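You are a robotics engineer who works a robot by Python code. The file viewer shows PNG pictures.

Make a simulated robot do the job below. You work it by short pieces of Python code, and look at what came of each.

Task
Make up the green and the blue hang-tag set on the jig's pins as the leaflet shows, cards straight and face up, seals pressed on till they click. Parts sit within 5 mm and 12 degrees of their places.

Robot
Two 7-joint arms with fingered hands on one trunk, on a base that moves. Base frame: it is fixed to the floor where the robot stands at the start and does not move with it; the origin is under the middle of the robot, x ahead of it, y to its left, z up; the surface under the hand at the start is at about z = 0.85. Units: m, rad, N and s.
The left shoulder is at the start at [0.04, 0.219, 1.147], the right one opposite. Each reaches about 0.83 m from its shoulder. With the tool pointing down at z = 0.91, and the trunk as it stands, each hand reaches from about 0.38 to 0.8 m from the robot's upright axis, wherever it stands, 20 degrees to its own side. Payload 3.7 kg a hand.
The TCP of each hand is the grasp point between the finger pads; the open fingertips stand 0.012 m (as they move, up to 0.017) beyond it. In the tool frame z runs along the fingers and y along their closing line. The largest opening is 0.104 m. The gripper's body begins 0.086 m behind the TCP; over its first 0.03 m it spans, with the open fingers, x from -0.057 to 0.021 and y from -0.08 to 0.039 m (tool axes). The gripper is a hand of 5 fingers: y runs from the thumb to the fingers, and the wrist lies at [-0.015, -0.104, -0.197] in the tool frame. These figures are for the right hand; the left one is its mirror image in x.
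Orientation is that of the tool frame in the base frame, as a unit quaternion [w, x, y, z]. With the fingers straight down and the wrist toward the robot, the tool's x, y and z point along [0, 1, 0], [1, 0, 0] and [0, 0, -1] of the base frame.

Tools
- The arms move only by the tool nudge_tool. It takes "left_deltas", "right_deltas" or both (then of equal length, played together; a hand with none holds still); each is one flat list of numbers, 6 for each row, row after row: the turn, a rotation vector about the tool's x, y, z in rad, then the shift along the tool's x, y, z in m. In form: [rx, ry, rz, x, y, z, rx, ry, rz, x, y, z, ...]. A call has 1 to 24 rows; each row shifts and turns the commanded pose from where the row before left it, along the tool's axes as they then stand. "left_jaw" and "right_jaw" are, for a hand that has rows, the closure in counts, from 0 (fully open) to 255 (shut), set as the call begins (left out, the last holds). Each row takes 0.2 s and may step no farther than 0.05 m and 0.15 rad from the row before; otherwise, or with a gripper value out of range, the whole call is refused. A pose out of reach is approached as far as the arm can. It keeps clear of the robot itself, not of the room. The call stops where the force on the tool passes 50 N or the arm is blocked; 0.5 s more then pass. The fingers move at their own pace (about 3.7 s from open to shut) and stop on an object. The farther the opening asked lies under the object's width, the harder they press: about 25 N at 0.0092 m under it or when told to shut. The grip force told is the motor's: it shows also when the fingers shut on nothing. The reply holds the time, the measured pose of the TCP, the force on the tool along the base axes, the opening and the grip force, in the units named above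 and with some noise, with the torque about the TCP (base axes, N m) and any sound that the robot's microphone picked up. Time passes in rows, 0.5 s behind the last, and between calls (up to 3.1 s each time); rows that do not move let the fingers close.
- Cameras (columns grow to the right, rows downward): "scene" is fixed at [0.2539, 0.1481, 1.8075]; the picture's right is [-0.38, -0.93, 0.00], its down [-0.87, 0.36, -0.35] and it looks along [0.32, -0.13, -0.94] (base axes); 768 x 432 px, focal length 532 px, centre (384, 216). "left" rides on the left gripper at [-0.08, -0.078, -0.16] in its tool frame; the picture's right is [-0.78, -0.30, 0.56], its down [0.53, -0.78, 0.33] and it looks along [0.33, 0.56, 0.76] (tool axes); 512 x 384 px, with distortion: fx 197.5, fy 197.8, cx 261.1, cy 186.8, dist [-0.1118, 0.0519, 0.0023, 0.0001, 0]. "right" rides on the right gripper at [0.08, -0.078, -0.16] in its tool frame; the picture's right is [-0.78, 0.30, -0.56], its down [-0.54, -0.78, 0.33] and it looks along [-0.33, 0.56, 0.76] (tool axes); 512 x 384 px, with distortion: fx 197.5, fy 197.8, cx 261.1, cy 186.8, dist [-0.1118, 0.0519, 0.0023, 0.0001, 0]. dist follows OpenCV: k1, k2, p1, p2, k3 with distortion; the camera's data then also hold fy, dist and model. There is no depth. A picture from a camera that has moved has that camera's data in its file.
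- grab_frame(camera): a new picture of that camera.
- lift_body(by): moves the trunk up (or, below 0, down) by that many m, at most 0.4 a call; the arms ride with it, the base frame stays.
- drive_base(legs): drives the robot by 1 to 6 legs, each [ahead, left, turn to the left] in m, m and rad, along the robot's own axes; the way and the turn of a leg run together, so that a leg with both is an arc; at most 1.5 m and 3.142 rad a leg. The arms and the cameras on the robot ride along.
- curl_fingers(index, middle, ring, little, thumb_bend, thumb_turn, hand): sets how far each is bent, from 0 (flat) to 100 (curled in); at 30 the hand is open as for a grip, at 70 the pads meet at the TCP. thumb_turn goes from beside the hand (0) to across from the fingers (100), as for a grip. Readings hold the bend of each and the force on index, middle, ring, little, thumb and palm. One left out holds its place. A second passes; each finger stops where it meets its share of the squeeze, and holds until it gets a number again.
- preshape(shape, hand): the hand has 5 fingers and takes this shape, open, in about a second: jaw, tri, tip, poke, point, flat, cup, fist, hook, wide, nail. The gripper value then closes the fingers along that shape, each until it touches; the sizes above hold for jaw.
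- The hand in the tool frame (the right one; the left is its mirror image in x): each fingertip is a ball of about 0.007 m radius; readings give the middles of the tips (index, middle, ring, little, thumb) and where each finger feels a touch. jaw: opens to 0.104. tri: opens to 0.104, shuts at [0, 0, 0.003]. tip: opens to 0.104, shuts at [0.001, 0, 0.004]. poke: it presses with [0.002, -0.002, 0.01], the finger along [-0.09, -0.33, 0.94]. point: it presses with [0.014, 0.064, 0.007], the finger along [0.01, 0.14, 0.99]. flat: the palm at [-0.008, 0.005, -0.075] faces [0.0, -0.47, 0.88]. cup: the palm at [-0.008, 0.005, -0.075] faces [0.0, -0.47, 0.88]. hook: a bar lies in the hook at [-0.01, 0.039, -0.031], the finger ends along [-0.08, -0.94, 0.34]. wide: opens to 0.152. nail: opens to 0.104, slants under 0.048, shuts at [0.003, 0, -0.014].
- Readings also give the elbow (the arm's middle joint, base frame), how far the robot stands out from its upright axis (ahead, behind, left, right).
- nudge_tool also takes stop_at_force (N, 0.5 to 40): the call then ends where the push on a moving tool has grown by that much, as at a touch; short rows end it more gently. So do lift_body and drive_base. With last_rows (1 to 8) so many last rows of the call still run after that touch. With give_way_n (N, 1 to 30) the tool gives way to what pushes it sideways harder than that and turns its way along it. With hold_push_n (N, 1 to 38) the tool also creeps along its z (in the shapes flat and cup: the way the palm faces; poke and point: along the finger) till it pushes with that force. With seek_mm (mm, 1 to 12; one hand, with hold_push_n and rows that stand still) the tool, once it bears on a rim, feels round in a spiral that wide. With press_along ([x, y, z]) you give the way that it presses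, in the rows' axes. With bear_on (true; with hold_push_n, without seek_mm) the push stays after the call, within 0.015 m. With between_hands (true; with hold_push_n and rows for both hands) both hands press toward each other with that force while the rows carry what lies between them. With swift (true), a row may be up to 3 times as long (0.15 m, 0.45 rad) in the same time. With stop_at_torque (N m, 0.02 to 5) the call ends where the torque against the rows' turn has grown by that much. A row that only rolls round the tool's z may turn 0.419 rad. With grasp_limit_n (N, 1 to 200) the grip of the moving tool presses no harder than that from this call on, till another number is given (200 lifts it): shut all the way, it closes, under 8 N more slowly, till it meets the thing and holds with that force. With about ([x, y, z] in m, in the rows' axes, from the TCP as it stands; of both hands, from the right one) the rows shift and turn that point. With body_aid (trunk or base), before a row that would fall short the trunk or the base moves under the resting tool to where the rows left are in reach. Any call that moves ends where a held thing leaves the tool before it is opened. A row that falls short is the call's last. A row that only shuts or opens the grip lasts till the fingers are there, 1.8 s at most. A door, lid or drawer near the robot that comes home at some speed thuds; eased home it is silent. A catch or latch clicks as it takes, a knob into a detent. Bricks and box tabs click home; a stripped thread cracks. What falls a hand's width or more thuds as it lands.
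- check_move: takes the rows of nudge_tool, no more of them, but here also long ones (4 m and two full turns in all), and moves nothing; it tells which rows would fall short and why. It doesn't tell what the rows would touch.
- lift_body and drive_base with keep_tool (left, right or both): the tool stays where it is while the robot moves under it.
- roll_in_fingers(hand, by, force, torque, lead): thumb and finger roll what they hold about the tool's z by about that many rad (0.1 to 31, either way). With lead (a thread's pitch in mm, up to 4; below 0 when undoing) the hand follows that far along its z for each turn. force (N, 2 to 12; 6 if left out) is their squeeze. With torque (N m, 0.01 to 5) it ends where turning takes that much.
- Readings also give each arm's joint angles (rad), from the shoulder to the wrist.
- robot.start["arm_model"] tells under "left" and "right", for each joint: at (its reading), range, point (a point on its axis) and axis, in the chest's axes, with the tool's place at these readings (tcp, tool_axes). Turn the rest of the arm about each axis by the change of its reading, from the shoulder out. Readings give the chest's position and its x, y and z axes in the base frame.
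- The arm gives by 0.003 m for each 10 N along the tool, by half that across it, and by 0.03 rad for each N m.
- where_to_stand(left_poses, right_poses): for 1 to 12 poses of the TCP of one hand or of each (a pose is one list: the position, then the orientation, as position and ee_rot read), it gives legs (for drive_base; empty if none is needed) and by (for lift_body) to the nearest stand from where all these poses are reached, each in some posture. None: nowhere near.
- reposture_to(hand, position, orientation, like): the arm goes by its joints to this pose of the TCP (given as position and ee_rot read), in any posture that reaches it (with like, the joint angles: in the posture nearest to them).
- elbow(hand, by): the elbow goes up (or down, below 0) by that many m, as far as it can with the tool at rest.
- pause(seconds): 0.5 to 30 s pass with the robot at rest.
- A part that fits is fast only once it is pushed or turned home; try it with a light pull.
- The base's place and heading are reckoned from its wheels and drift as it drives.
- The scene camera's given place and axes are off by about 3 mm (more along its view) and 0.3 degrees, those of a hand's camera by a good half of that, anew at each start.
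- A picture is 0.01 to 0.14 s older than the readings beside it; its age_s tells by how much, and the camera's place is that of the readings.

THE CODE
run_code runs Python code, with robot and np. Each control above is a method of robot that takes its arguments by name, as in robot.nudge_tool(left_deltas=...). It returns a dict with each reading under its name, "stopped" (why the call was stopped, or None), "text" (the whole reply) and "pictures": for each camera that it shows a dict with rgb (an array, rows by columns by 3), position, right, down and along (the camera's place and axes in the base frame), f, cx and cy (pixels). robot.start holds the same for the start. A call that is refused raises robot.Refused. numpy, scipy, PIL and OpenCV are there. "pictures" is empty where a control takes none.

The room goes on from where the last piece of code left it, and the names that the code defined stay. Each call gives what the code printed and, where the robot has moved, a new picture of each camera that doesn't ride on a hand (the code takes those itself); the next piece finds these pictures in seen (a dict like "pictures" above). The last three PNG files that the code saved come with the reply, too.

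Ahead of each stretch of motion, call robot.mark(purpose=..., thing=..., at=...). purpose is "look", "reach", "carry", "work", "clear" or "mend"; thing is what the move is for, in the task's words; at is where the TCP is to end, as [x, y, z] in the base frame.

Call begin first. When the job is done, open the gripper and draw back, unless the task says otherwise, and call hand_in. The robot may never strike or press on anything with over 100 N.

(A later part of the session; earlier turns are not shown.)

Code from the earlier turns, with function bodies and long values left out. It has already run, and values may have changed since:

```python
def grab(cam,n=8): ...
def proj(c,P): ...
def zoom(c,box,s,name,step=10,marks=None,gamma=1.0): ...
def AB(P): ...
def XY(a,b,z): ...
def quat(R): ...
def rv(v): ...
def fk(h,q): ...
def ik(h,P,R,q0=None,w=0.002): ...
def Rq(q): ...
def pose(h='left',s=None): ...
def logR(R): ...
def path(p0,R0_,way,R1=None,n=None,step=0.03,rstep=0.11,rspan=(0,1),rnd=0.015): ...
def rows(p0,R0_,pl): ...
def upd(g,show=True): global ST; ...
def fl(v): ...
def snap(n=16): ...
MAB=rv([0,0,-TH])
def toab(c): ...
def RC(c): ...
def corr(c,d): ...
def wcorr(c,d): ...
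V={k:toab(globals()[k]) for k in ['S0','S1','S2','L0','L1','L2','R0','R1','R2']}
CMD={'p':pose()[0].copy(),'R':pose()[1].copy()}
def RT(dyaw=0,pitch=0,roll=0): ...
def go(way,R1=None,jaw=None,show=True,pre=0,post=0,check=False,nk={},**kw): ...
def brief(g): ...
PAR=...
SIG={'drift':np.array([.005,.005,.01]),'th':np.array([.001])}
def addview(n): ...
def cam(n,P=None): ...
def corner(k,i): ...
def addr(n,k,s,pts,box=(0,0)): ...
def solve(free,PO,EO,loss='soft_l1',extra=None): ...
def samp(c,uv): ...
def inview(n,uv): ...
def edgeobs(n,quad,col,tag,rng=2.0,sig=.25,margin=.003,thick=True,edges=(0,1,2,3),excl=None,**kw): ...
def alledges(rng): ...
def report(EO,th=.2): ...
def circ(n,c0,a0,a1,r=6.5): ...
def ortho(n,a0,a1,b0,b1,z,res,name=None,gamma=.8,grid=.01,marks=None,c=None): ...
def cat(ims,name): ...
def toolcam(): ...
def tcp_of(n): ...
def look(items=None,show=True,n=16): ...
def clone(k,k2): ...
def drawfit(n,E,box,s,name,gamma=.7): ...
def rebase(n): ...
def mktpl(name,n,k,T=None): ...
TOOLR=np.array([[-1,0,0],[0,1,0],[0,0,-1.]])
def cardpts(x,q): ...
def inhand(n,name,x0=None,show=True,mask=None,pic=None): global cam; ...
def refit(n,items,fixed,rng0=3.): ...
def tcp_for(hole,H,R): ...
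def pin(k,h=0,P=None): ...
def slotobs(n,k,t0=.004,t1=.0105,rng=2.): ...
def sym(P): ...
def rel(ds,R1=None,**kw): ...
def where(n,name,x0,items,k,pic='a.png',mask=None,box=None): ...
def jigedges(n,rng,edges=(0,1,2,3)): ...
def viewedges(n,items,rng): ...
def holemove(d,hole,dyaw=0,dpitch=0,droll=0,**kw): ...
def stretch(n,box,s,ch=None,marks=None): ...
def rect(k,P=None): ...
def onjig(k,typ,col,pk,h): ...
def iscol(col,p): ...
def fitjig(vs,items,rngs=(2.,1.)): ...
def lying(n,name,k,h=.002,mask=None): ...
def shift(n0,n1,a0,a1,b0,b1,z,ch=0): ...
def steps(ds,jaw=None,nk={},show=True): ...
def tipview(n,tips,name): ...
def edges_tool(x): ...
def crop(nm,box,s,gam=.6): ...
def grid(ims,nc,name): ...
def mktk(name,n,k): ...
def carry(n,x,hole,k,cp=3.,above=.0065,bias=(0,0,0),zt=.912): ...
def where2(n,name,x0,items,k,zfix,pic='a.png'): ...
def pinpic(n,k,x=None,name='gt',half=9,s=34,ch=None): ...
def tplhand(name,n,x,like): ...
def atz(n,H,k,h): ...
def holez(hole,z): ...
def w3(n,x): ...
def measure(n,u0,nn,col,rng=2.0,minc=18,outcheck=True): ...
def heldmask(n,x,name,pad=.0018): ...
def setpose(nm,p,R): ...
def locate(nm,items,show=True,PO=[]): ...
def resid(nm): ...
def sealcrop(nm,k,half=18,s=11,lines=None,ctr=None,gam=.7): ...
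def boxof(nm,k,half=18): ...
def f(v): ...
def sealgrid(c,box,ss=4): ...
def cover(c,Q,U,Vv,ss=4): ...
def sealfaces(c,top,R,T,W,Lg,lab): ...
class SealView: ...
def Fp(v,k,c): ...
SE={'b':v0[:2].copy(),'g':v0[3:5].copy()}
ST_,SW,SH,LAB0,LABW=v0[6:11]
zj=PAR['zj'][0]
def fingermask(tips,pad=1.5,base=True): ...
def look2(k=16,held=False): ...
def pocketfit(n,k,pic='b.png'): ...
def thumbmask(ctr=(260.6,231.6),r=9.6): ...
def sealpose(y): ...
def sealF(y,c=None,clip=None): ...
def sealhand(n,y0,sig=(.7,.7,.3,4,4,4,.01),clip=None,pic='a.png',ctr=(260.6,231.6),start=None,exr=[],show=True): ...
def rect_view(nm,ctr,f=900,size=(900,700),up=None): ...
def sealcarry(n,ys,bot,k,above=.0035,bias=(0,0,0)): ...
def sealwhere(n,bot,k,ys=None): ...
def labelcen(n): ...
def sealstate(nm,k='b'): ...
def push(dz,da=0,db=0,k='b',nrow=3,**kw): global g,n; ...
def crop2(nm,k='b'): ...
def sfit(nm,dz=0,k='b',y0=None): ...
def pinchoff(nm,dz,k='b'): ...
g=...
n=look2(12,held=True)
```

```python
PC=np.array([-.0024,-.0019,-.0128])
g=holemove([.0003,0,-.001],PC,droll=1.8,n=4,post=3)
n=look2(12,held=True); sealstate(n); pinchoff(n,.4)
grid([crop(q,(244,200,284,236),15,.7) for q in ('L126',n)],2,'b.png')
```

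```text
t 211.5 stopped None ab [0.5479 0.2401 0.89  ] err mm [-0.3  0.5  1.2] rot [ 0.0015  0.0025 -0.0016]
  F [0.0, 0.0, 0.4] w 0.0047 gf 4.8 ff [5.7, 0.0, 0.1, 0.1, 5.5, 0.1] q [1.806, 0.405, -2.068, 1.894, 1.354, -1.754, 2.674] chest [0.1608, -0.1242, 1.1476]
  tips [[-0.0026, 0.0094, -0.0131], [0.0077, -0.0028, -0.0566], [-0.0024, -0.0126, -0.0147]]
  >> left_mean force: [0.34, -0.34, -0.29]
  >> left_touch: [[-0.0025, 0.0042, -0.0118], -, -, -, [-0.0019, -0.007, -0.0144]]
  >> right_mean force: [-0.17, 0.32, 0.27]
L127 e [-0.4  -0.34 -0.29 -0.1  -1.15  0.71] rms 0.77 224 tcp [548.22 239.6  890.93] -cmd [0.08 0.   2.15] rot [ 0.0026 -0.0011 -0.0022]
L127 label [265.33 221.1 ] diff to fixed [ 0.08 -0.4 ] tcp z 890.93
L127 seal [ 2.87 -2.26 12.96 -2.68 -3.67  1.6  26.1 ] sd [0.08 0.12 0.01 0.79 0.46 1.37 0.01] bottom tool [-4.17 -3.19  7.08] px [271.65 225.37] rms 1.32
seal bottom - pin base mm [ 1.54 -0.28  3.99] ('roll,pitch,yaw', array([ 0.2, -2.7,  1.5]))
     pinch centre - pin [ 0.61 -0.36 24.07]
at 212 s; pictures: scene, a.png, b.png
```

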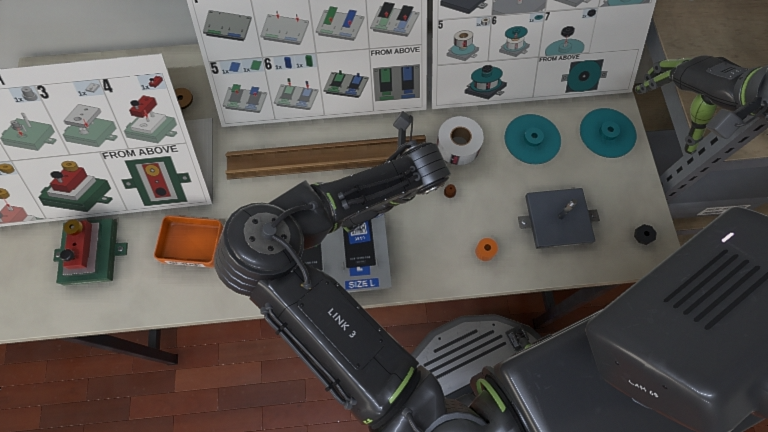

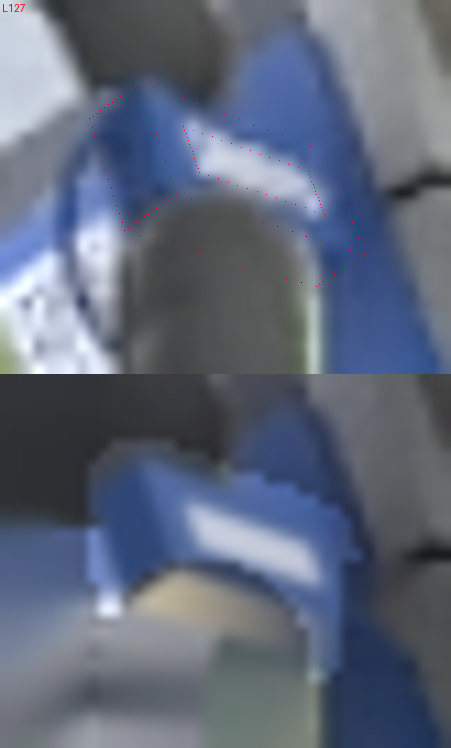

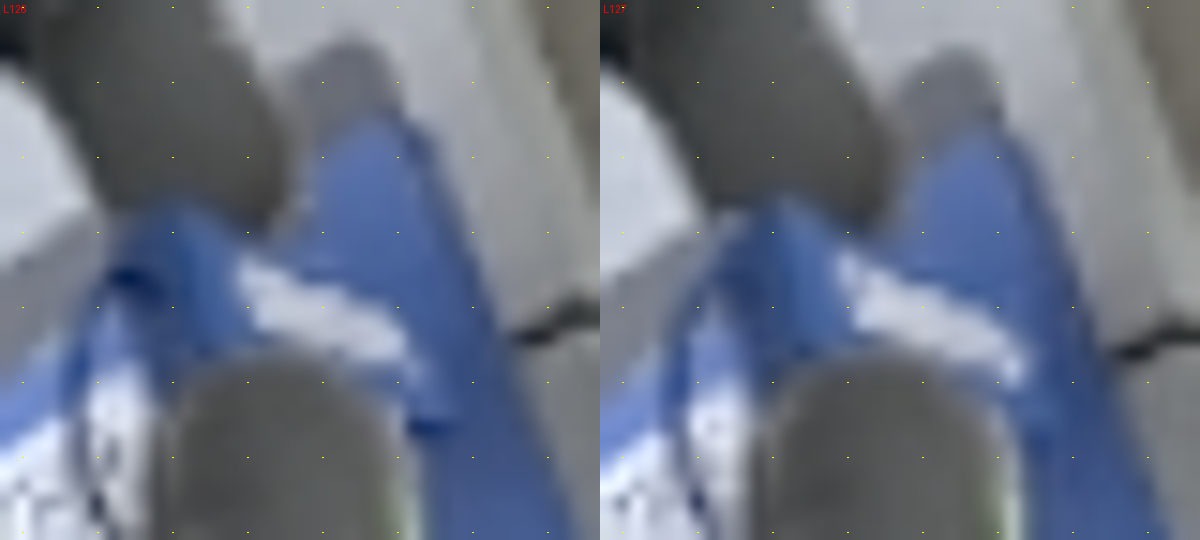

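```python
robot.mark(purpose='work',thing='blue seal',at=fl(CMD['p']-[0,0,.002]))
push(-1.8,da=-.15,nrow=4); pinchoff(n,.4)
```

```text
t 213.0 stopped None ab [0.5477 0.2409 0.8894] err mm [-0.3  1.3  2.4] rot [ 0.0005 -0.0035  0.0005]
  F [-1.3, 0.5, 2.2] w 0.0047 gf 4.6 ff [6.6, 0.2, 0.1, 0.0, 7.2, 0.1] q [1.803, 0.403, -2.068, 1.892, 1.353, -1.754, 2.674] chest [0.1603, -0.1245, 1.1476]
  tips [[-0.0026, 0.0094, -0.0131], [0.0077, -0.0028, -0.0566], [-0.0024, -0.0126, -0.0147]]
  >> left_mean force: [-1.0, -0.39, 3.58]
  >> left_touch: [[-0.002, 0.003, -0.0114], -, -, -, [-0.0024, -0.0063, -0.0131]]
  >> right_mean force: [-0.37, 0.14, -0.02]
  >> heard: snap
L128 e [-0.05 -0.28 -0.09  0.23 -0.56  1.04] rms 0.73 217 tcp [548.45 239.21 890.36] -cmd [ 0.46 -0.38  3.38] rot [ 0.0024 -0.0038 -0.0019]
L128 label [264.92 221.14] diff to fixed [0.31 0.03] tcp z 890.36
L128 seal [ 2.07 -1.36 12.96 -5.84 -4.22 -0.9  26.1 ] sd [0.08 0.12 0.01 0.72 0.51 1.32 0.01] bottom tool [-3.53 -3.41  6.98] px [271.16 225.87] rms 1.56
seal bottom - pin base mm [ 1.15 -0.89  3.53] ('roll,pitch,yaw', array([-3. , -3.3, -1. ]))
     pinch centre - pin [ 0.    0.15 23.57]
at 213 s; pictures: scene, b.png, a.png
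```

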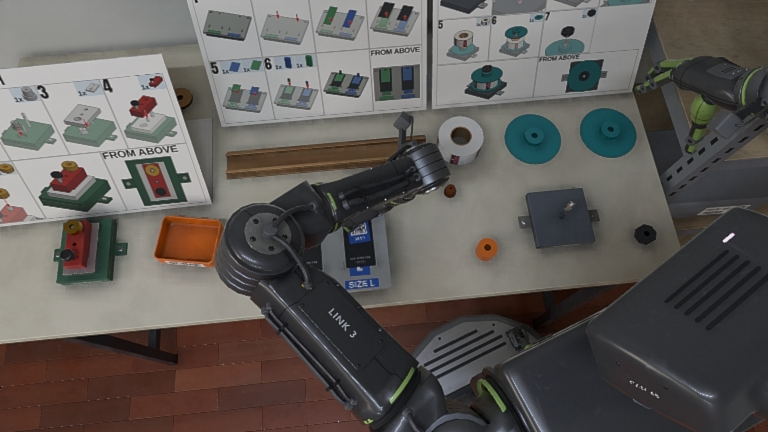

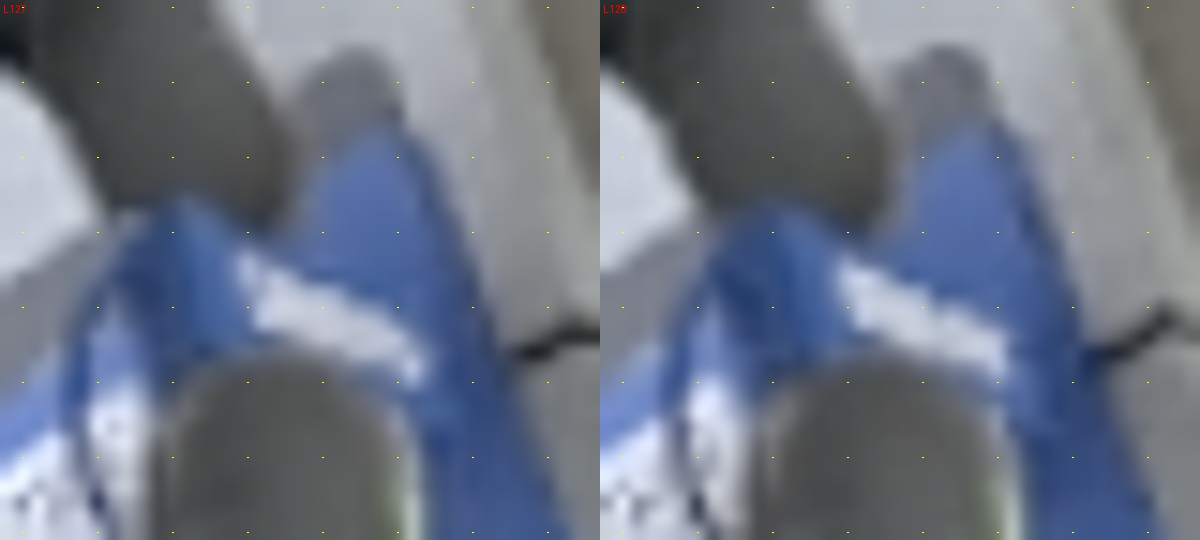

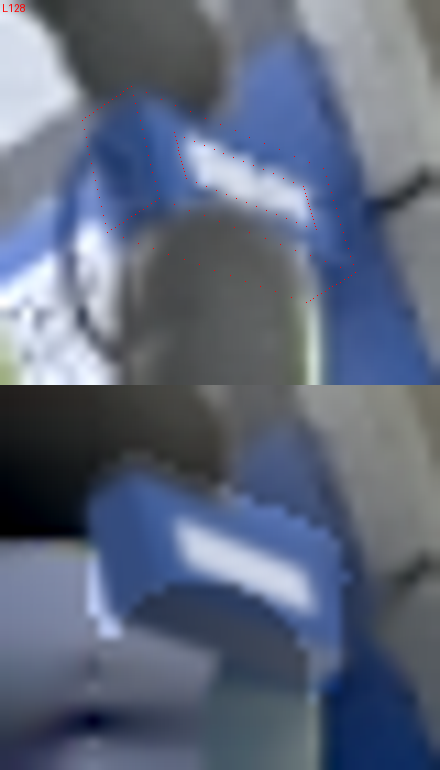

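```python
g=steps([[0,0,0]]*4,nk=dict(grasp_limit_n=1.2))
n=look2(8,held=True); sealstate(n)
grid([crop(q,(244,200,284,236),15,.7) for q in ('L128',n)],2,'b.png')
```

```text
t 214.2 stopped None ab [0.548  0.2409 0.8892] err mm [0.  1.4 2.2] rot [ 0.0005 -0.0035  0.0005]
  F [-0.6, -1.1, 2.8] w 0.005 gf 1.0 ff [3.3, 0.0, 0.0, 0.1, 4.1, 0.1] q [1.803, 0.403, -2.068, 1.89, 1.351, -1.752, 2.676] chest [0.1604, -0.1245, 1.1476]
  tips [[-0.0026, 0.0094, -0.0131], [0.0081, -0.0043, -0.051], [-0.0027, -0.0123, -0.0147]]
  >> left_mean force: [-0.86, -0.56, 3.03]
  >> left_touch: [[-0.003, 0.003, -0.0131], -, -, -, [-0.0019, -0.007, -0.0135]]
  >> right_mean force: [-0.33, -0.06, -0.17]
L129 e [-0.04 -0.51 -0.32  0.76 -0.89  0.52] rms 0.82 227 tcp [548.85 239.15 890.31] -cmd [ 0.85 -0.44  3.33] rot [ 0.0035 -0.0038 -0.0018]
L129 label [264.83 221.41] diff to fixed [0.59 0.16] tcp z 890.31
at 214 s; pictures: scene, b.png
```

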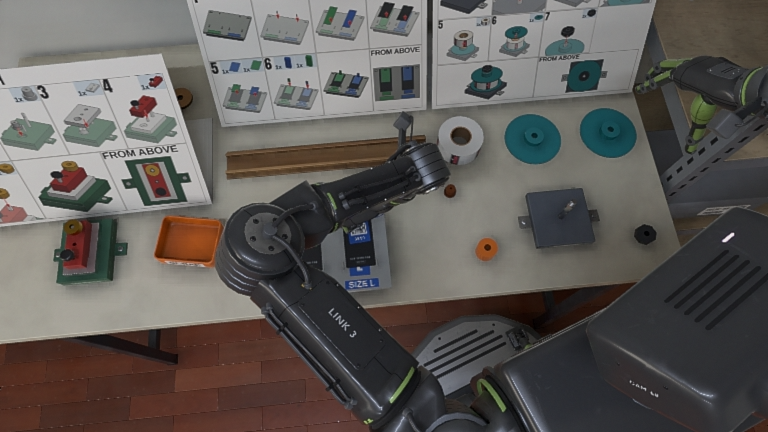

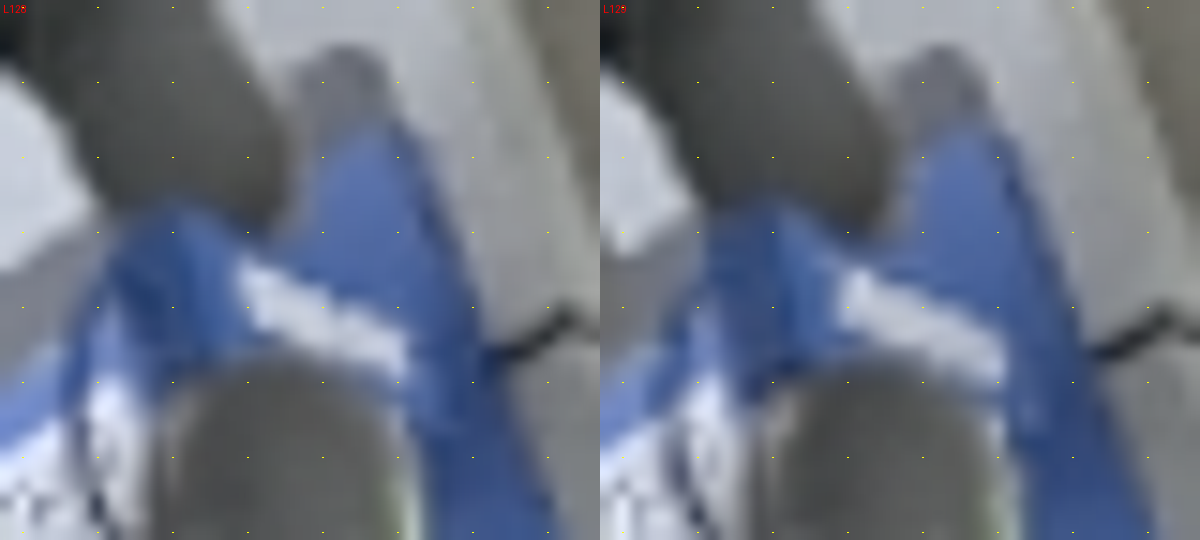

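```python
robot.mark(purpose='clear',thing='blue seal',at=fl(CMD['p']+[0,0,.025]))
g=steps([[0,0,0]]*3,jaw=201)
n=look2(24,held=True); sealstate(n)
grid([crop(q,(244,200,284,236),15,.7) for q in ('L129',n)],2,'b.png')
```

```text
t 215.7 stopped None ab [0.5475 0.2414 0.8872] err mm [-0.5  1.8  0.2] rot [ 0.0032  0.0002 -0.0016]
  F [0.5, 0.8, 1.0] w 0.0229 gf 0.0 ff [0.0, 0.1, 0.0, 0.1, 0.0, 0.0] q [1.801, 0.405, -2.07, 1.892, 1.349, -1.752, 2.677] chest [0.1608, -0.1242, 1.1476]
  tips [[-0.0028, 0.0191, -0.0137], [0.0092, -0.0047, -0.048], [-0.0023, -0.0183, -0.0147]]
  >> left_mean force: [-0.08, -0.4, 1.07]
  >> right_mean force: [-0.08, 0.05, 0.13]
L130 e [-0.75 -0.54 -0.52  0.18 -0.33  0.79] rms 0.74 218 tcp [548.08 239.97 888.21] -cmd [0.09 0.38 1.24] rot [ 0.0026 -0.0019 -0.0023]
L130 label [264.21 221.02] diff to fixed [ 0.4  -0.06] tcp z 888.21
at 216 s; pictures: scene, b.png
```

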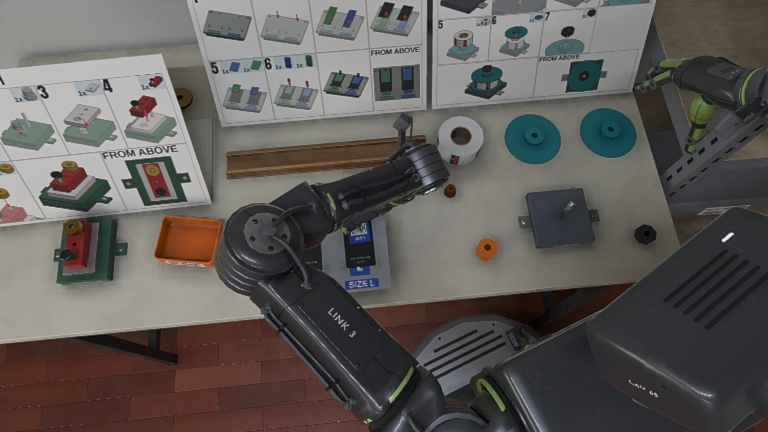

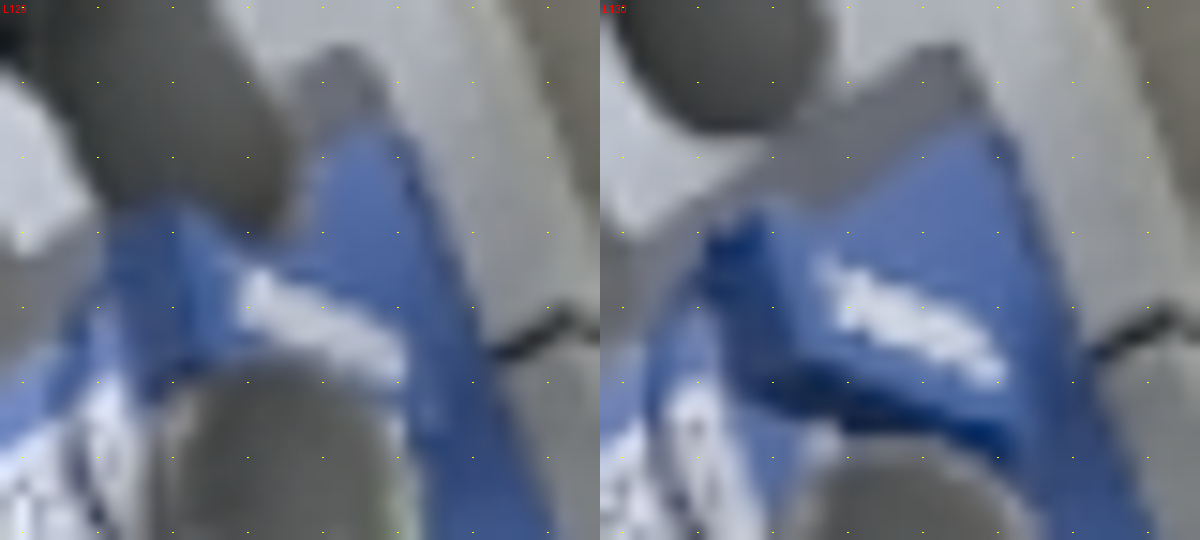

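```python
nblue=n
rebase(n)
Rg=MAB.T@rv([np.radians(2.3),0,0])@TOOLR.T
PCg=np.array([-.0026,-.0012,-.014])
ga=tcp_for(PCg,np.r_[SE['g'],zj+SH-.0053],Rg); print(ga)
g=rel([[0,-.001,.024]],n=4)
robot.mark(purpose='reach',thing='green seal',at=fl(XY(*ga)))
p=AB(CMD['p'])[0]
way=[(p[0],p[1],.920),(ga[0],ga[1]-.008,.915),(ga[0],ga[1],.897)]
t=go(way+[ga],Rg,check=True,rnd=.02,step=.024); print(t.split('\n')[0]); assert t.startswith('every')
g=go(way,Rg,rnd=.02,step=.024,nk=dict(grasp_limit_n=5))
n=look2(); resid(n); top=pocketfit(n,'g')
zoom(V[n],(0,0,512,384),2.5,'a.png',step=50)
S=toab(grab('scene',8)); V['S11']=S; zoom(S,(262,180,402,305),8,'c.png')
```

```text
[0.5485 0.3747 0.8799]
t 217.1 stopped None ab [0.547  0.24   0.9122] err mm [-1.1  1.  -0. ] rot [0.0006 0.0021 0.0006]
  F [0.1, 0.2, 0.9] w 0.0228 gf 0.1 ff [0.1, 0.1, 0.1, 0.0, 0.0, 0.0] q [1.843, 0.415, -2.035, 1.906, 1.388, -1.787, 2.655] chest [0.1608, -0.1242, 1.1476]
  tips [[-0.0028, 0.0191, -0.0137], [0.0092, -0.0047, -0.048], [-0.0023, -0.0183, -0.0147]]
every row is in reach
t 219.4 stopped None ab [0.5482 0.3765 0.8972] err mm [-0.4  1.9  0.2] rot [-0.0042  0.0005  0.0024]
  F [-0.3, 0.0, 0.6] w 0.0228 gf 0.0 ff [0.0, 0.1, 0.0, 0.1, 0.0, 0.0] q [1.881, 0.716, -2.176, 1.838, 1.187, -1.602, 2.356] chest [0.1581, -0.1236, 1.1458]
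  tips [[-0.0028, 0.0191, -0.0137], [0.0092, -0.0047, -0.048], [-0.0023, -0.0183, -0.0147]]
L131 e [-1.05 -1.12 -1.53 -0.88 -9.32  3.9 ] rms 0.76 331 tcp [550.33 375.22 898.83] -cmd [1.79 0.56 1.83] rot [ 0.0006 -0.0088  0.0014]
    [(('slot', 'g'), 6, 0.03), (('@gk', 0), 12, -0.42), (('@gk', 1), 60, -0.21), (('@gk', 2), 14, -0.01), (('@bk', 0), 7, -0.67), (('@bk', 3), 50, -0.17), (('jig', 0), 100, 0.03), (('jig', 2), 58, -0.11), (('jig', 3), 18, -0.02)]
seal shift [0.14 0.12 4.5 ] top in tool [-0.95 -2.19 -0.35] tips [-0.0028, 0.0191, -0.0137] [-0.0023, -0.0183, -0.0147]
at 219 s; pictures: scene, b.png, a.png, c.png
```

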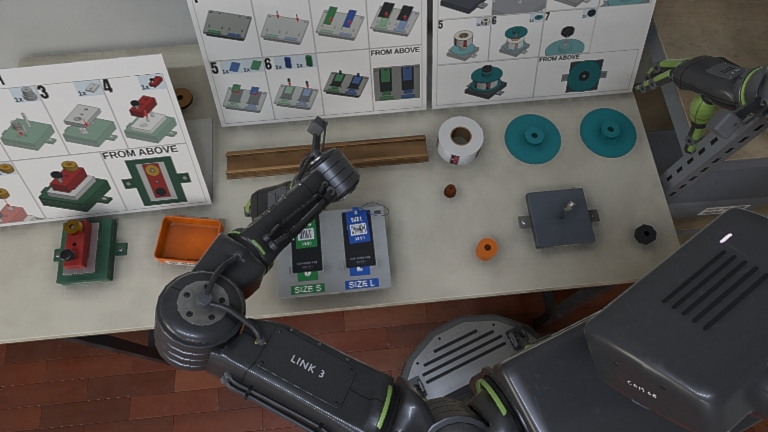

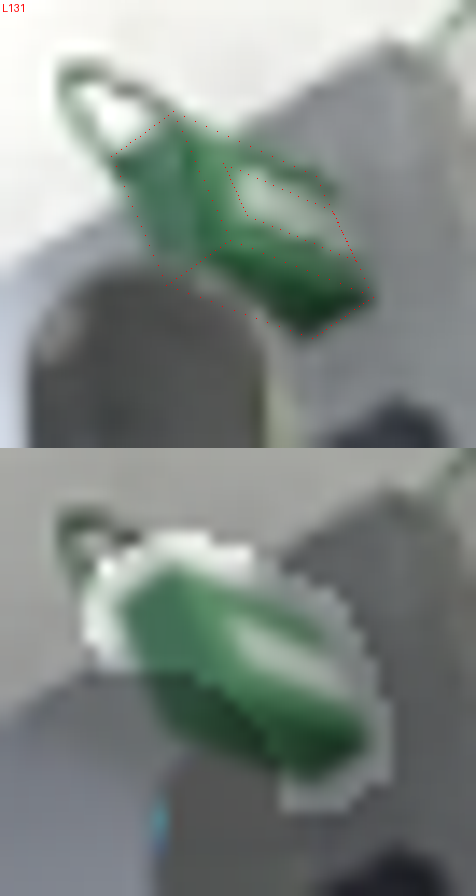

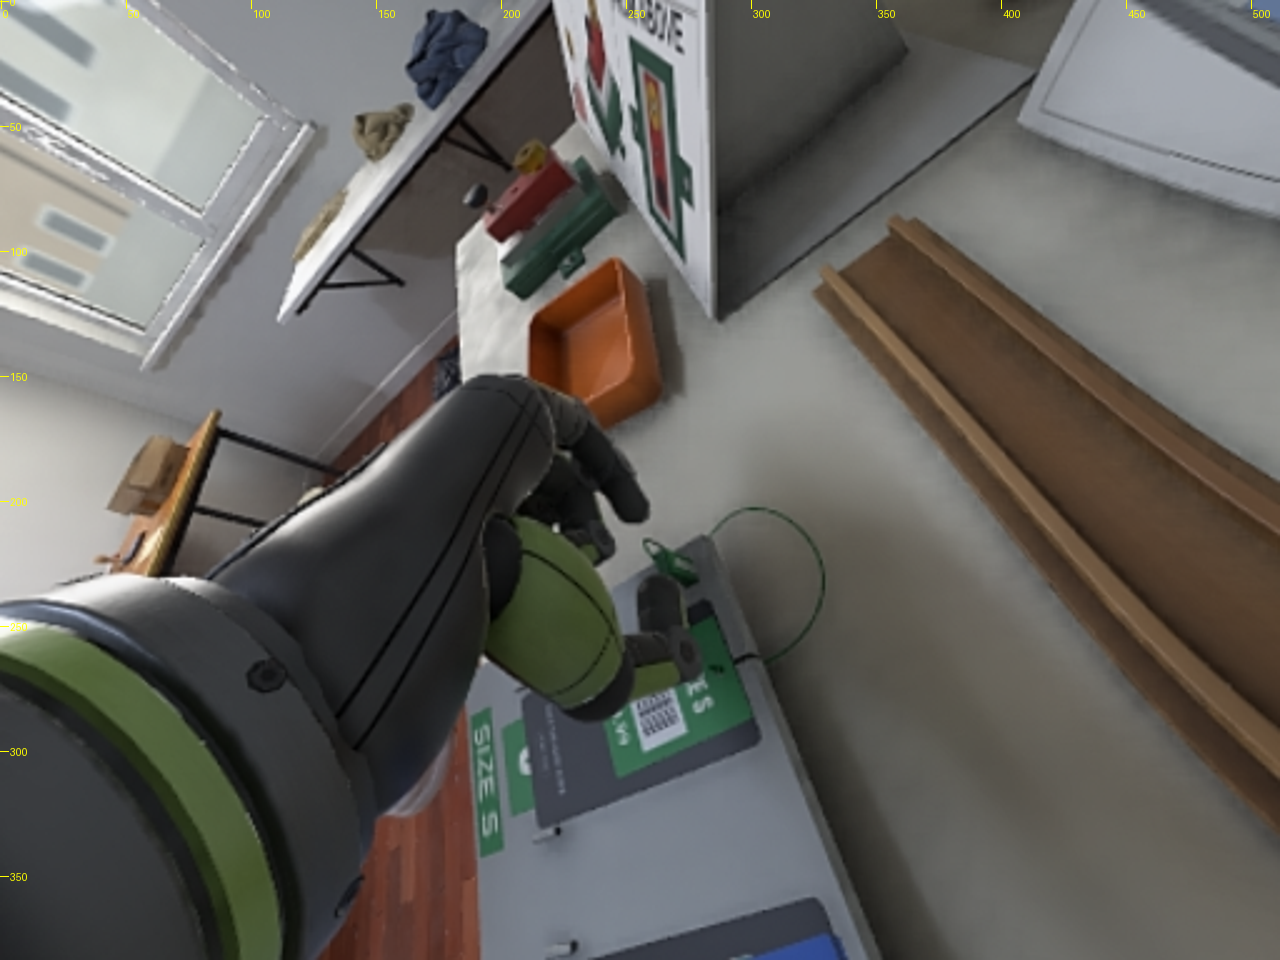

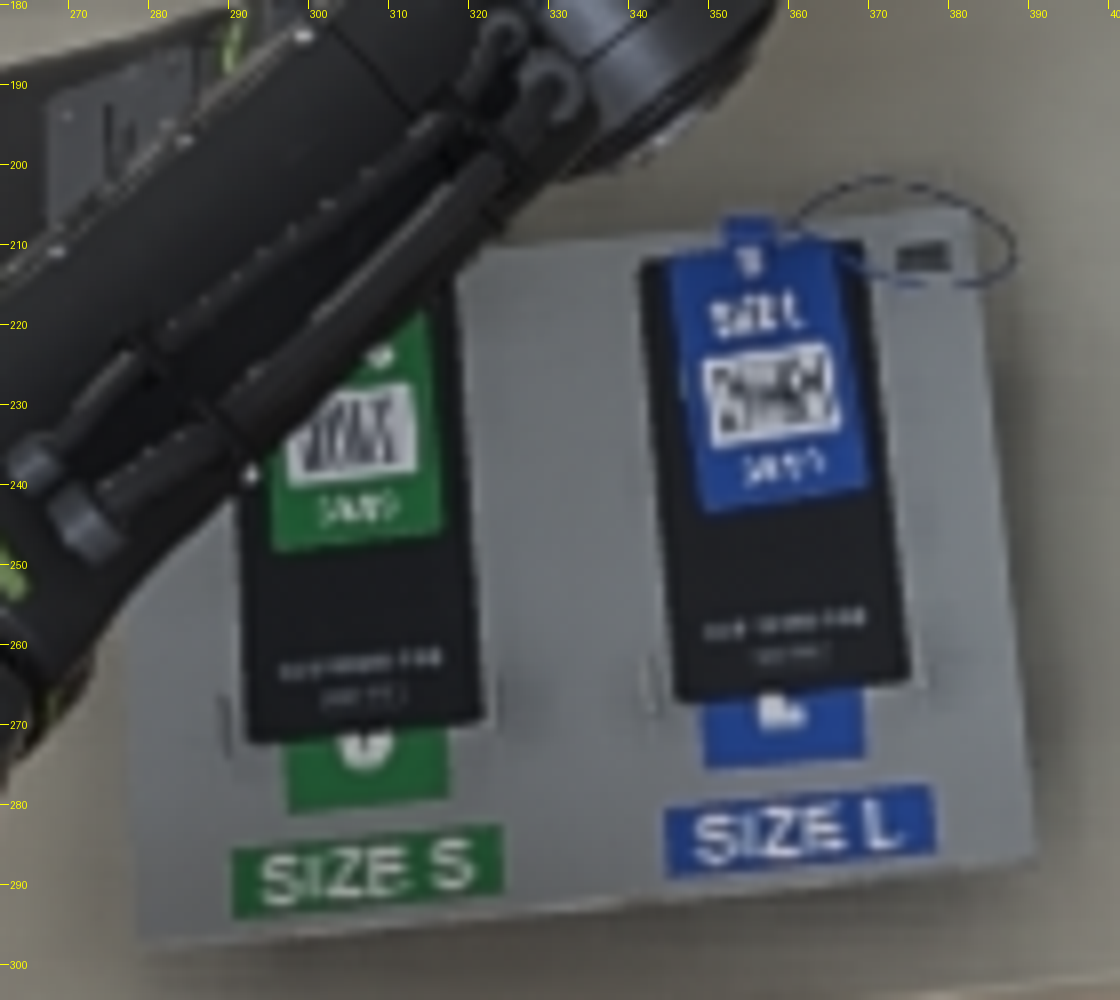

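```python
_ve2=viewedges
def viewedges(n,items,rng): return [e for e in _ve2(n,items,rng) if e[5] not in (('@gk',0),('@bk',0))]
JS=['J','sb','sg','@gk','@bk','lS','lL']
PAR['e'+n]=np.zeros(6); locate(n,JS); resid(n); top=pocketfit(n,'g')
p,R=tcp_of(n); P=p+R@top-[0,0,.0053]; d=P-(p+R@PCg); print(d,np.degrees(logR(R@TOOLR)))
assert abs(d[:2]).max()<.003
g=rel([[d[0]*.85,d[1],-.006],[0,0,d[2]+.006+.0003]],n=4,nk=dict(stop_at_force=3))
n=look2(); top=pocketfit(n,'g')
zoom(V[n],(225,170,305,270),10,'a.png',gamma=.6,step=5,marks=proj(toolcam(),np.array(V[n]['tips'])[[0,4]]))
```

```text
L131 e [ 1.33 -2.46 -2.21  0.78 -3.48  0.33] rms 0.99 287 tcp [552.   375.25 899.07] -cmd [3.46 0.59 2.07] rot [-0.0001 -0.0018  0.0012]
    [(('slot', 'g'), 4, 0.03), (('@gk', 1), 60, -0.14), (('@gk', 2), 14, 0.37), (('@bk', 3), 49, -0.09), (('lS', 0), 24, 0.17), (('lS', 1), 5, -0.44), (('lS', 2), 25, 0.31), (('lS', 3), 4, -0.27), (('jig', 0), 21, 0.05), (('jig', 2), 58, -0.11), (('jig', 3), 17, -0.25)]
seal shift [1.39 0.4  4.58] top in tool [-0.54 -1.95 -0.11] tips [-0.0028, 0.0191, -0.0137] [-0.0023, -0.0183, -0.0147]
[-0.002  -0.0002 -0.0192] [ 2.3051 -0.1027 -0.0707]
t 221.1 stopped stopped in row 4 (left hand): the force on the tool changed by as much as was asked; the commanded pose now lies on the row's line, as far along as the tool got ab [0.5457 0.3756 0.8807] err mm [-1.1  1.1  2.6] rot [-0.0023  0.0003  0.0004]
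  F [-0.4, 0.1, 1.5] w 0.0225 gf 0.0 ff [0.0, 0.1, 0.1, 0.0, 1.6, 0.0] q [1.843, 0.714, -2.183, 1.84, 1.155, -1.585, 2.382] chest [0.1579, -0.1237, 1.1458]
  tips [[-0.0028, 0.0191, -0.0137], [0.0092, -0.0047, -0.048], [-0.0023, -0.0183, -0.0147]]
  >> left_touch: [-, -, -, -, [-0.0044, -0.041, -0.013]]
  >> stopped in row 4 (left hand): the force on the tool changed by as much as was asked; the commanded pose now lies on the row's line, as far along as the tool got
L132 e [ 0.45 -2.86 -3.26 -0.58 -2.99 -1.08] rms 0.9 248 tcp [549.07 374.08 882.06] -cmd [ 3.33 -1.49  1.36] rot [ 0.0024 -0.0044  0.0018]
seal shift [1.43 0.7  2.97] top in tool [ -3.58   0.2  -17.03] tips [-0.0028, 0.0191, -0.0137] [-0.0023, -0.0183, -0.0147]
at 223 s; pictures: scene, b.png, a.png
```

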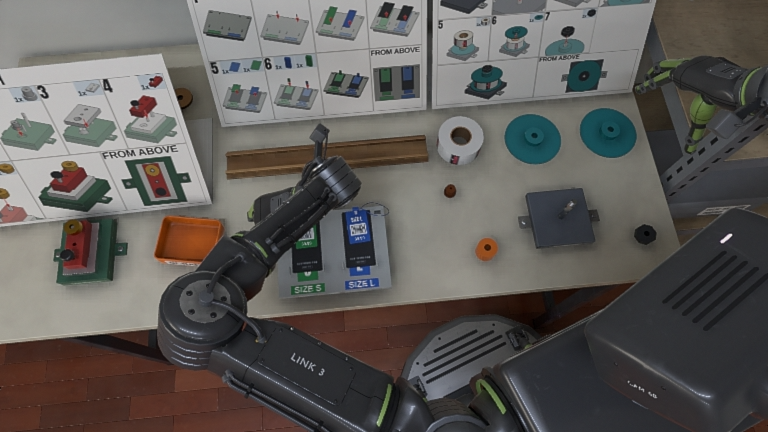

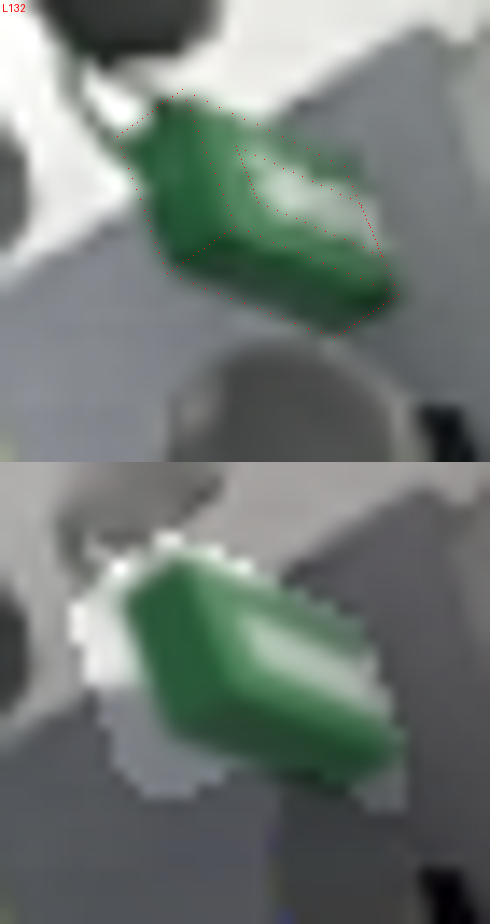

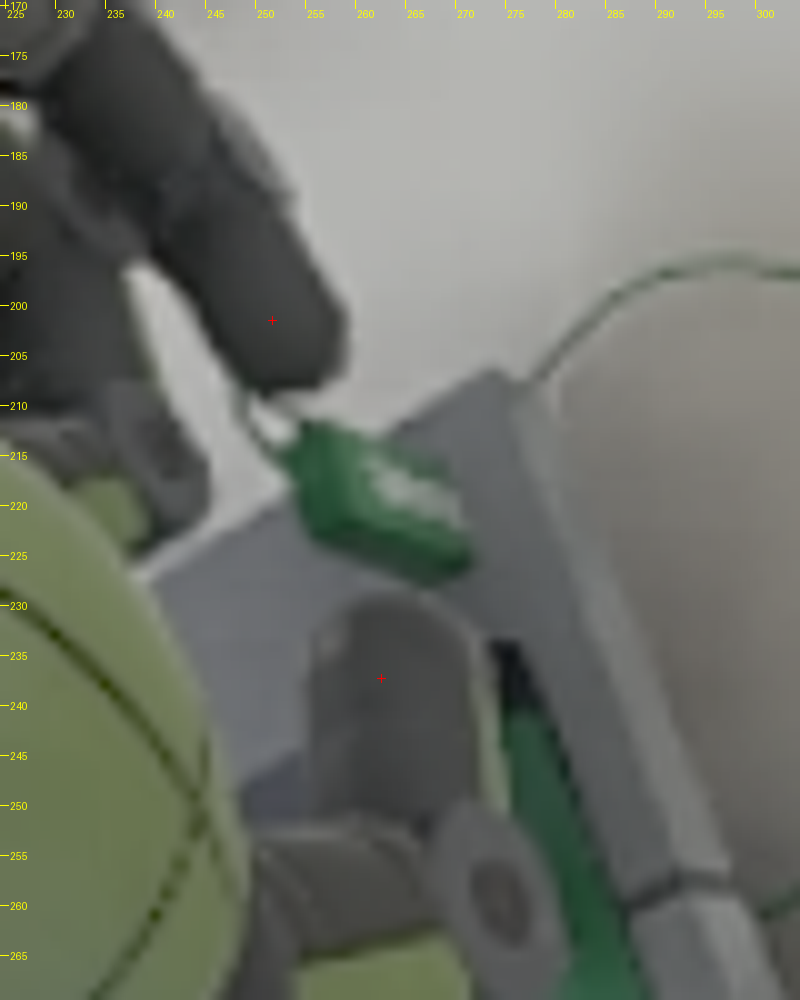

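```python
def locate(nm,items,show=True,PO=[]):
    SIG['e'+nm]=np.array([.0008]*3+[.002,.004,.002])
    sure=[k for k in items if k!='J']
    for it,(its,rng) in enumerate(((sure,3.5),(sure,2.5),(items,1.),(items,.75),(items,.75))):
        E=(_ve2 if it<3 else viewedges)(nm,[k for k in its if k!='J'],max(rng,1.5))+(jigedges(nm,rng) if 'J' in its else []); sd,s=solve(['e'+nm],PO,E)
    V[nm]['EO']=E
    p,R=tcp_of(nm)
    if show: print(nm,'e',np.round(PAR['e'+nm]*1e3,2),'rms',round(np.sqrt(np.mean(s.fun**2)),2),len(s.fun),'tcp',np.round(p*1e3,2),'-cmd',np.round((p-V[nm]['cmd'][0])*1e3,2),'rot',logR(V[nm]['cmd'][1].T@R))
JS=['J','sb','sg','@gk','@bk']
for nm in ('L131','L132'):
    PAR['e'+nm]=np.array([-1,-1,-1,0,-7,2.])*1e-3; locate(nm,JS); resid(nm); top=pocketfit(nm,'g')
drawfit(n,V[n]['EO'],(160,180,360,384),5,'a.png')
p,R=tcp_of(n); print('pin tip in tool',(pin('g',1)-p)@R)
```

```text
L131 e [ -1.61  -1.66  -1.47   1.23 -12.21   4.18] rms 0.61 312 tcp [550.42 375.31 898.9 ] -cmd [1.87 0.65 1.9 ] rot [ 0.0037 -0.0106  0.0009]
    [(('slot', 'g'), 6, -0.05), (('@gk', 1), 60, -0.17), (('@gk', 2), 15, 0.06), (('@bk', 3), 50, -0.11), (('jig', 0), 99, -0.01), (('jig', 2), 57, -0.05), (('jig', 3), 19, -0.12)]
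seal shift [0.15 0.26 4.58] top in tool [-0.88 -2.14 -0.26] tips [-0.0028, 0.0191, -0.0137] [-0.0023, -0.0183, -0.0147]
L132 e [ -2.27  -2.16  -2.41   0.8  -11.16   2.63] rms 0.65 289 tcp [547.5  374.1  881.74] -cmd [ 1.76 -1.47  1.04] rot [ 0.0066 -0.0124  0.0009]
    [(('slot', 'g'), 4, -0.01), (('@gk', 1), 64, -0.16), (('@gk', 2), 17, 0.21), (('@bk', 3), 39, -0.13), (('jig', 0), 100, 0.01), (('jig', 2), 47, -0.09), (('jig', 3), 12, -0.27)]
seal shift [-0.01  0.57  2.64] top in tool [ -3.84  -0.   -17.32] tips [-0.0028, 0.0191, -0.0137] [-0.0023, -0.0183, -0.0147]
pin tip in tool [-0.0035 -0.0405 -0.009 ]
at 223 s; pictures: b.png, a.png
```

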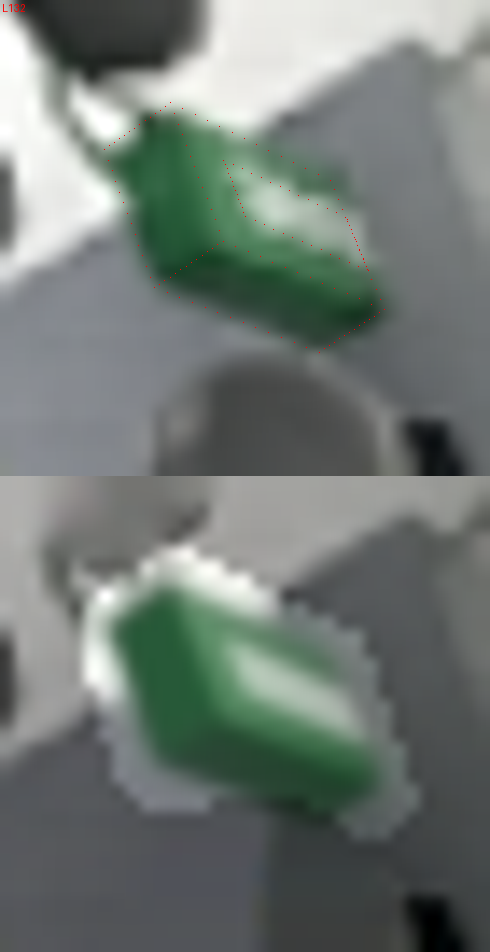

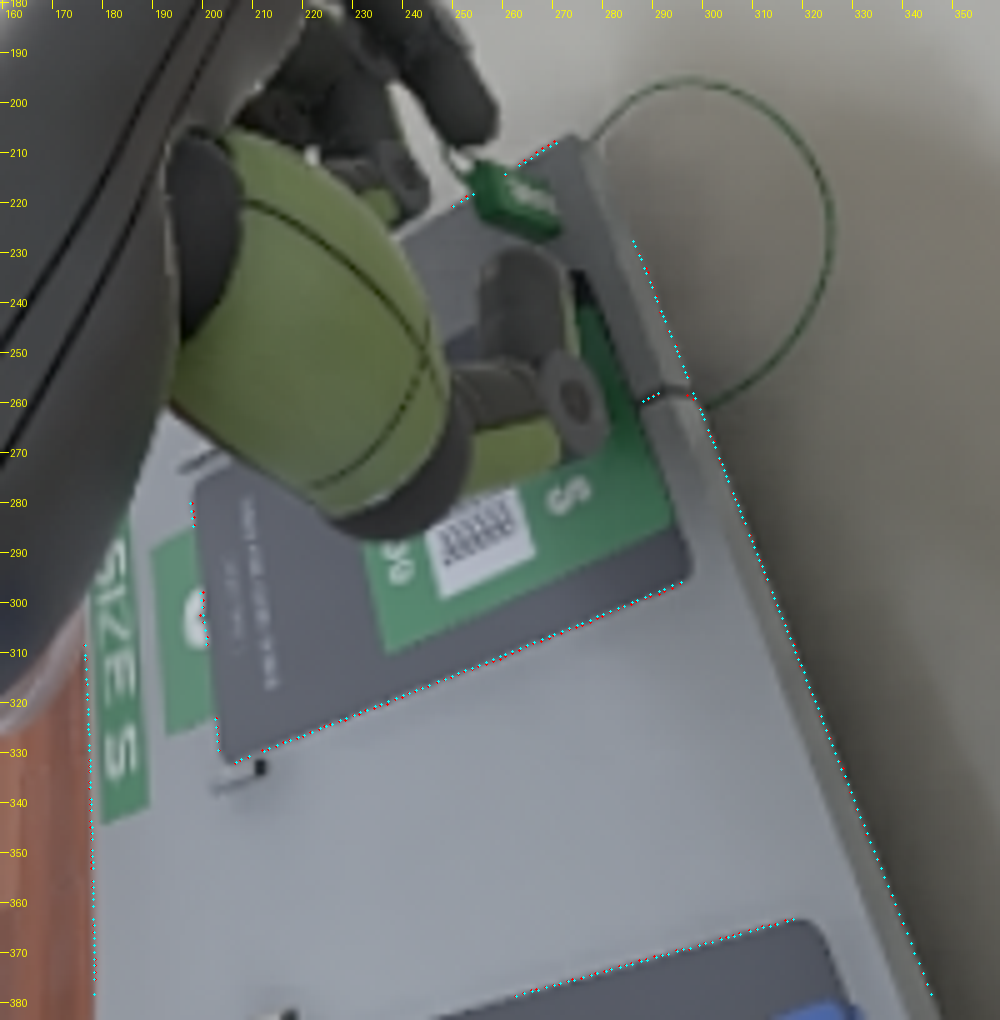

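```python
g=steps([[0,0,.0005],[.0005,.0004,0],[.0005,.0004,0],[.0002,0,-.0003],[0,0,-.0006],[0,0,-.0005]],jaw=218)
n=look2(); top=pocketfit(n,'g')
zoom(V[n],(225,170,305,270),10,'a.png',gamma=.6,step=5,marks=proj(toolcam(),np.array(V[n]['tips'])[[0,4]]))
```

```text
t 225.7 stopped None ab [0.5492 0.3762 0.879 ] err mm [ 2.3 -0.2 -0.8] rot [-0.0023 -0.0017 -0.    ]
  F [0.0, -0.4, 0.3] w 0.014 gf 0.0 ff [0.0, 0.0, 0.0, 0.0, 0.8, 0.0] q [1.84, 0.71, -2.182, 1.827, 1.154, -1.583, 2.377] chest [0.1581, -0.1236, 1.1458]
  tips [[-0.0029, 0.0151, -0.013], [0.0092, -0.0047, -0.048], [-0.0024, -0.0151, -0.0148]]
  >> left_touch: [-, -, -, -, [-0.002, -0.0418, -0.0144]]
L133 e [ -2.92  -1.85  -0.71   1.66 -10.86   2.4 ] rms 0.64 268 tcp [549.97 376.01 880.69] -cmd [ 3.03 -0.36  0.89] rot [ 0.0097 -0.011  -0.0004]
seal shift [-0.05  1.7   1.24] top in tool [ -1.32  -0.81 -18.43] tips [-0.0029, 0.0151, -0.013] [-0.0024, -0.0151, -0.0148]
at 228 s; pictures: scene, b.png, a.png
```

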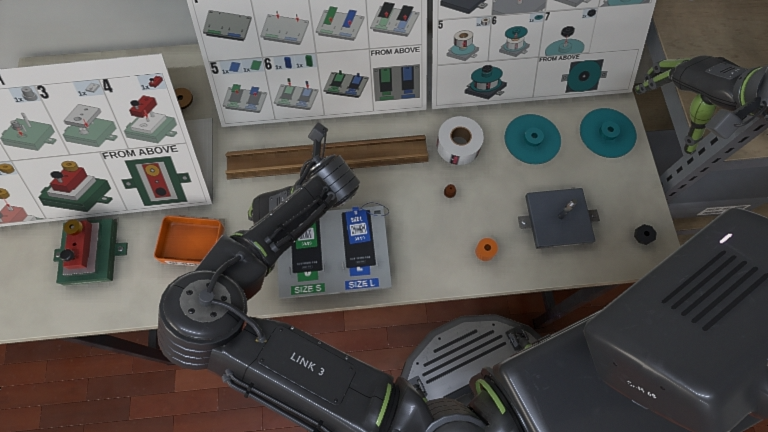

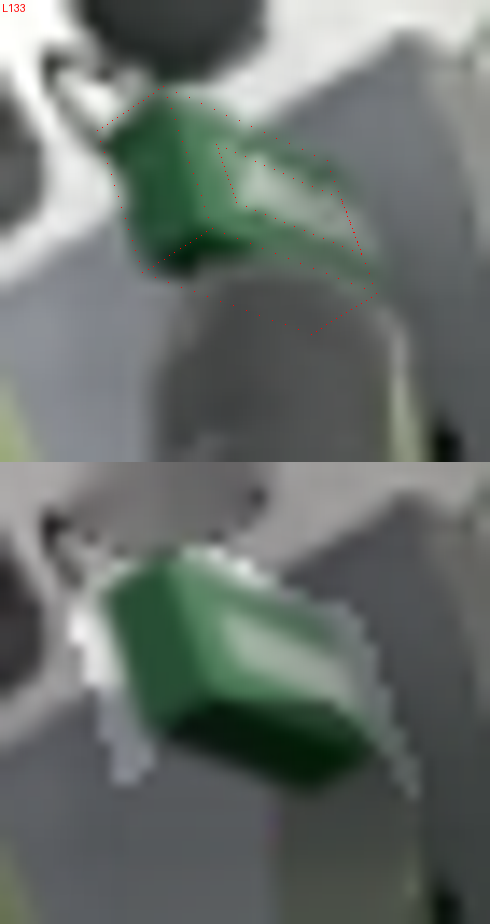

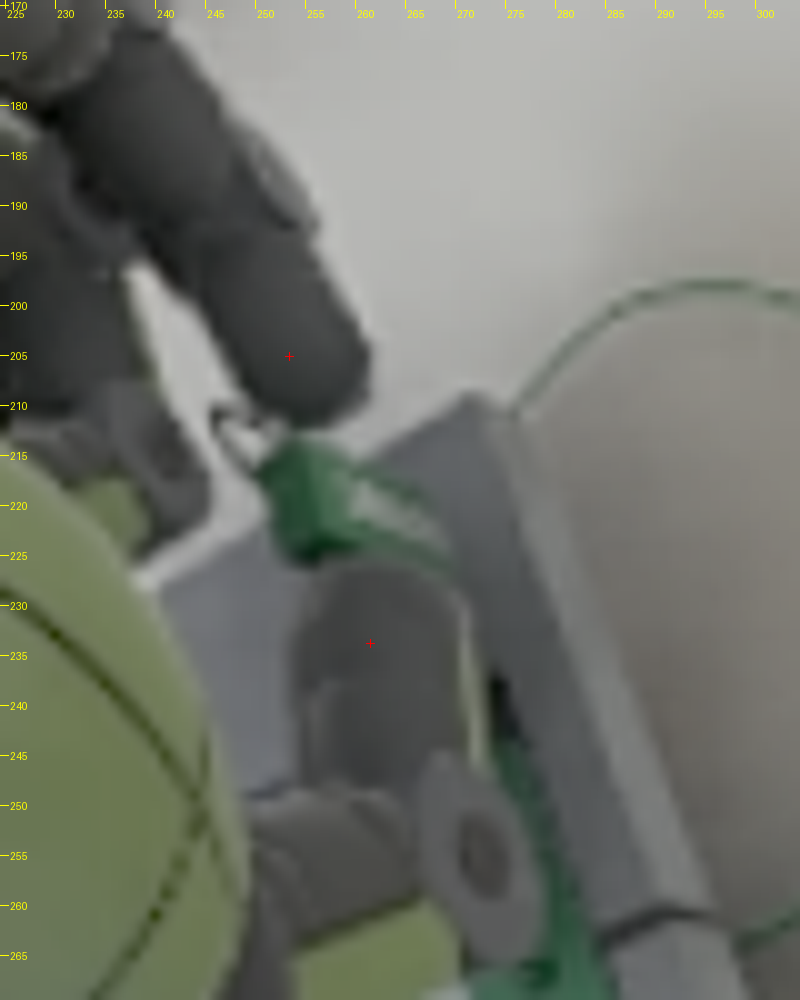

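```python
g=steps([[-.0005,-.0005,.0003],[-.0004,-.0004,0]])
n=look2(); top=pocketfit(n,'g')
zoom(V[n],(225,170,305,270),10,'a.png',gamma=.6,step=5,marks=proj(toolcam(),np.array(V[n]['tips'])[[0,4]]))
```

```text
t 232.2 stopped None ab [0.5477 0.3771 0.8799] err mm [ 1.6  1.6 -0.2] rot [ 0.0017 -0.0023 -0.    ]
  F [1.3, 2.5, 4.0] w 0.0181 gf 0.0 ff [0.0, 0.1, 0.0, 0.1, 4.3, 0.1] q [1.841, 0.717, -2.18, 1.834, 1.155, -1.585, 2.379] chest [0.158, -0.1231, 1.1458]
  tips [[-0.0029, 0.0151, -0.013], [0.0092, -0.0047, -0.048], [-0.0018, -0.0163, -0.0166]]
  >> left_touch: [-, -, -, -, [-0.0034, -0.043, -0.0132]]
L134 e [-1.84 -1.62 -1.33 -0.5  -9.46  4.86] rms 0.63 278 tcp [547.68 374.71 881.45] -cmd [ 1.64 -0.76  1.35] rot [ 0.0063 -0.0128  0.0023]
seal shift [-0.06  0.82 -0.33] top in tool [ -3.63  -0.34 -17.63] tips [-0.0029, 0.0151, -0.013] [-0.0018, -0.0163, -0.0166]
at 233 s; pictures: scene, b.png, a.png
```

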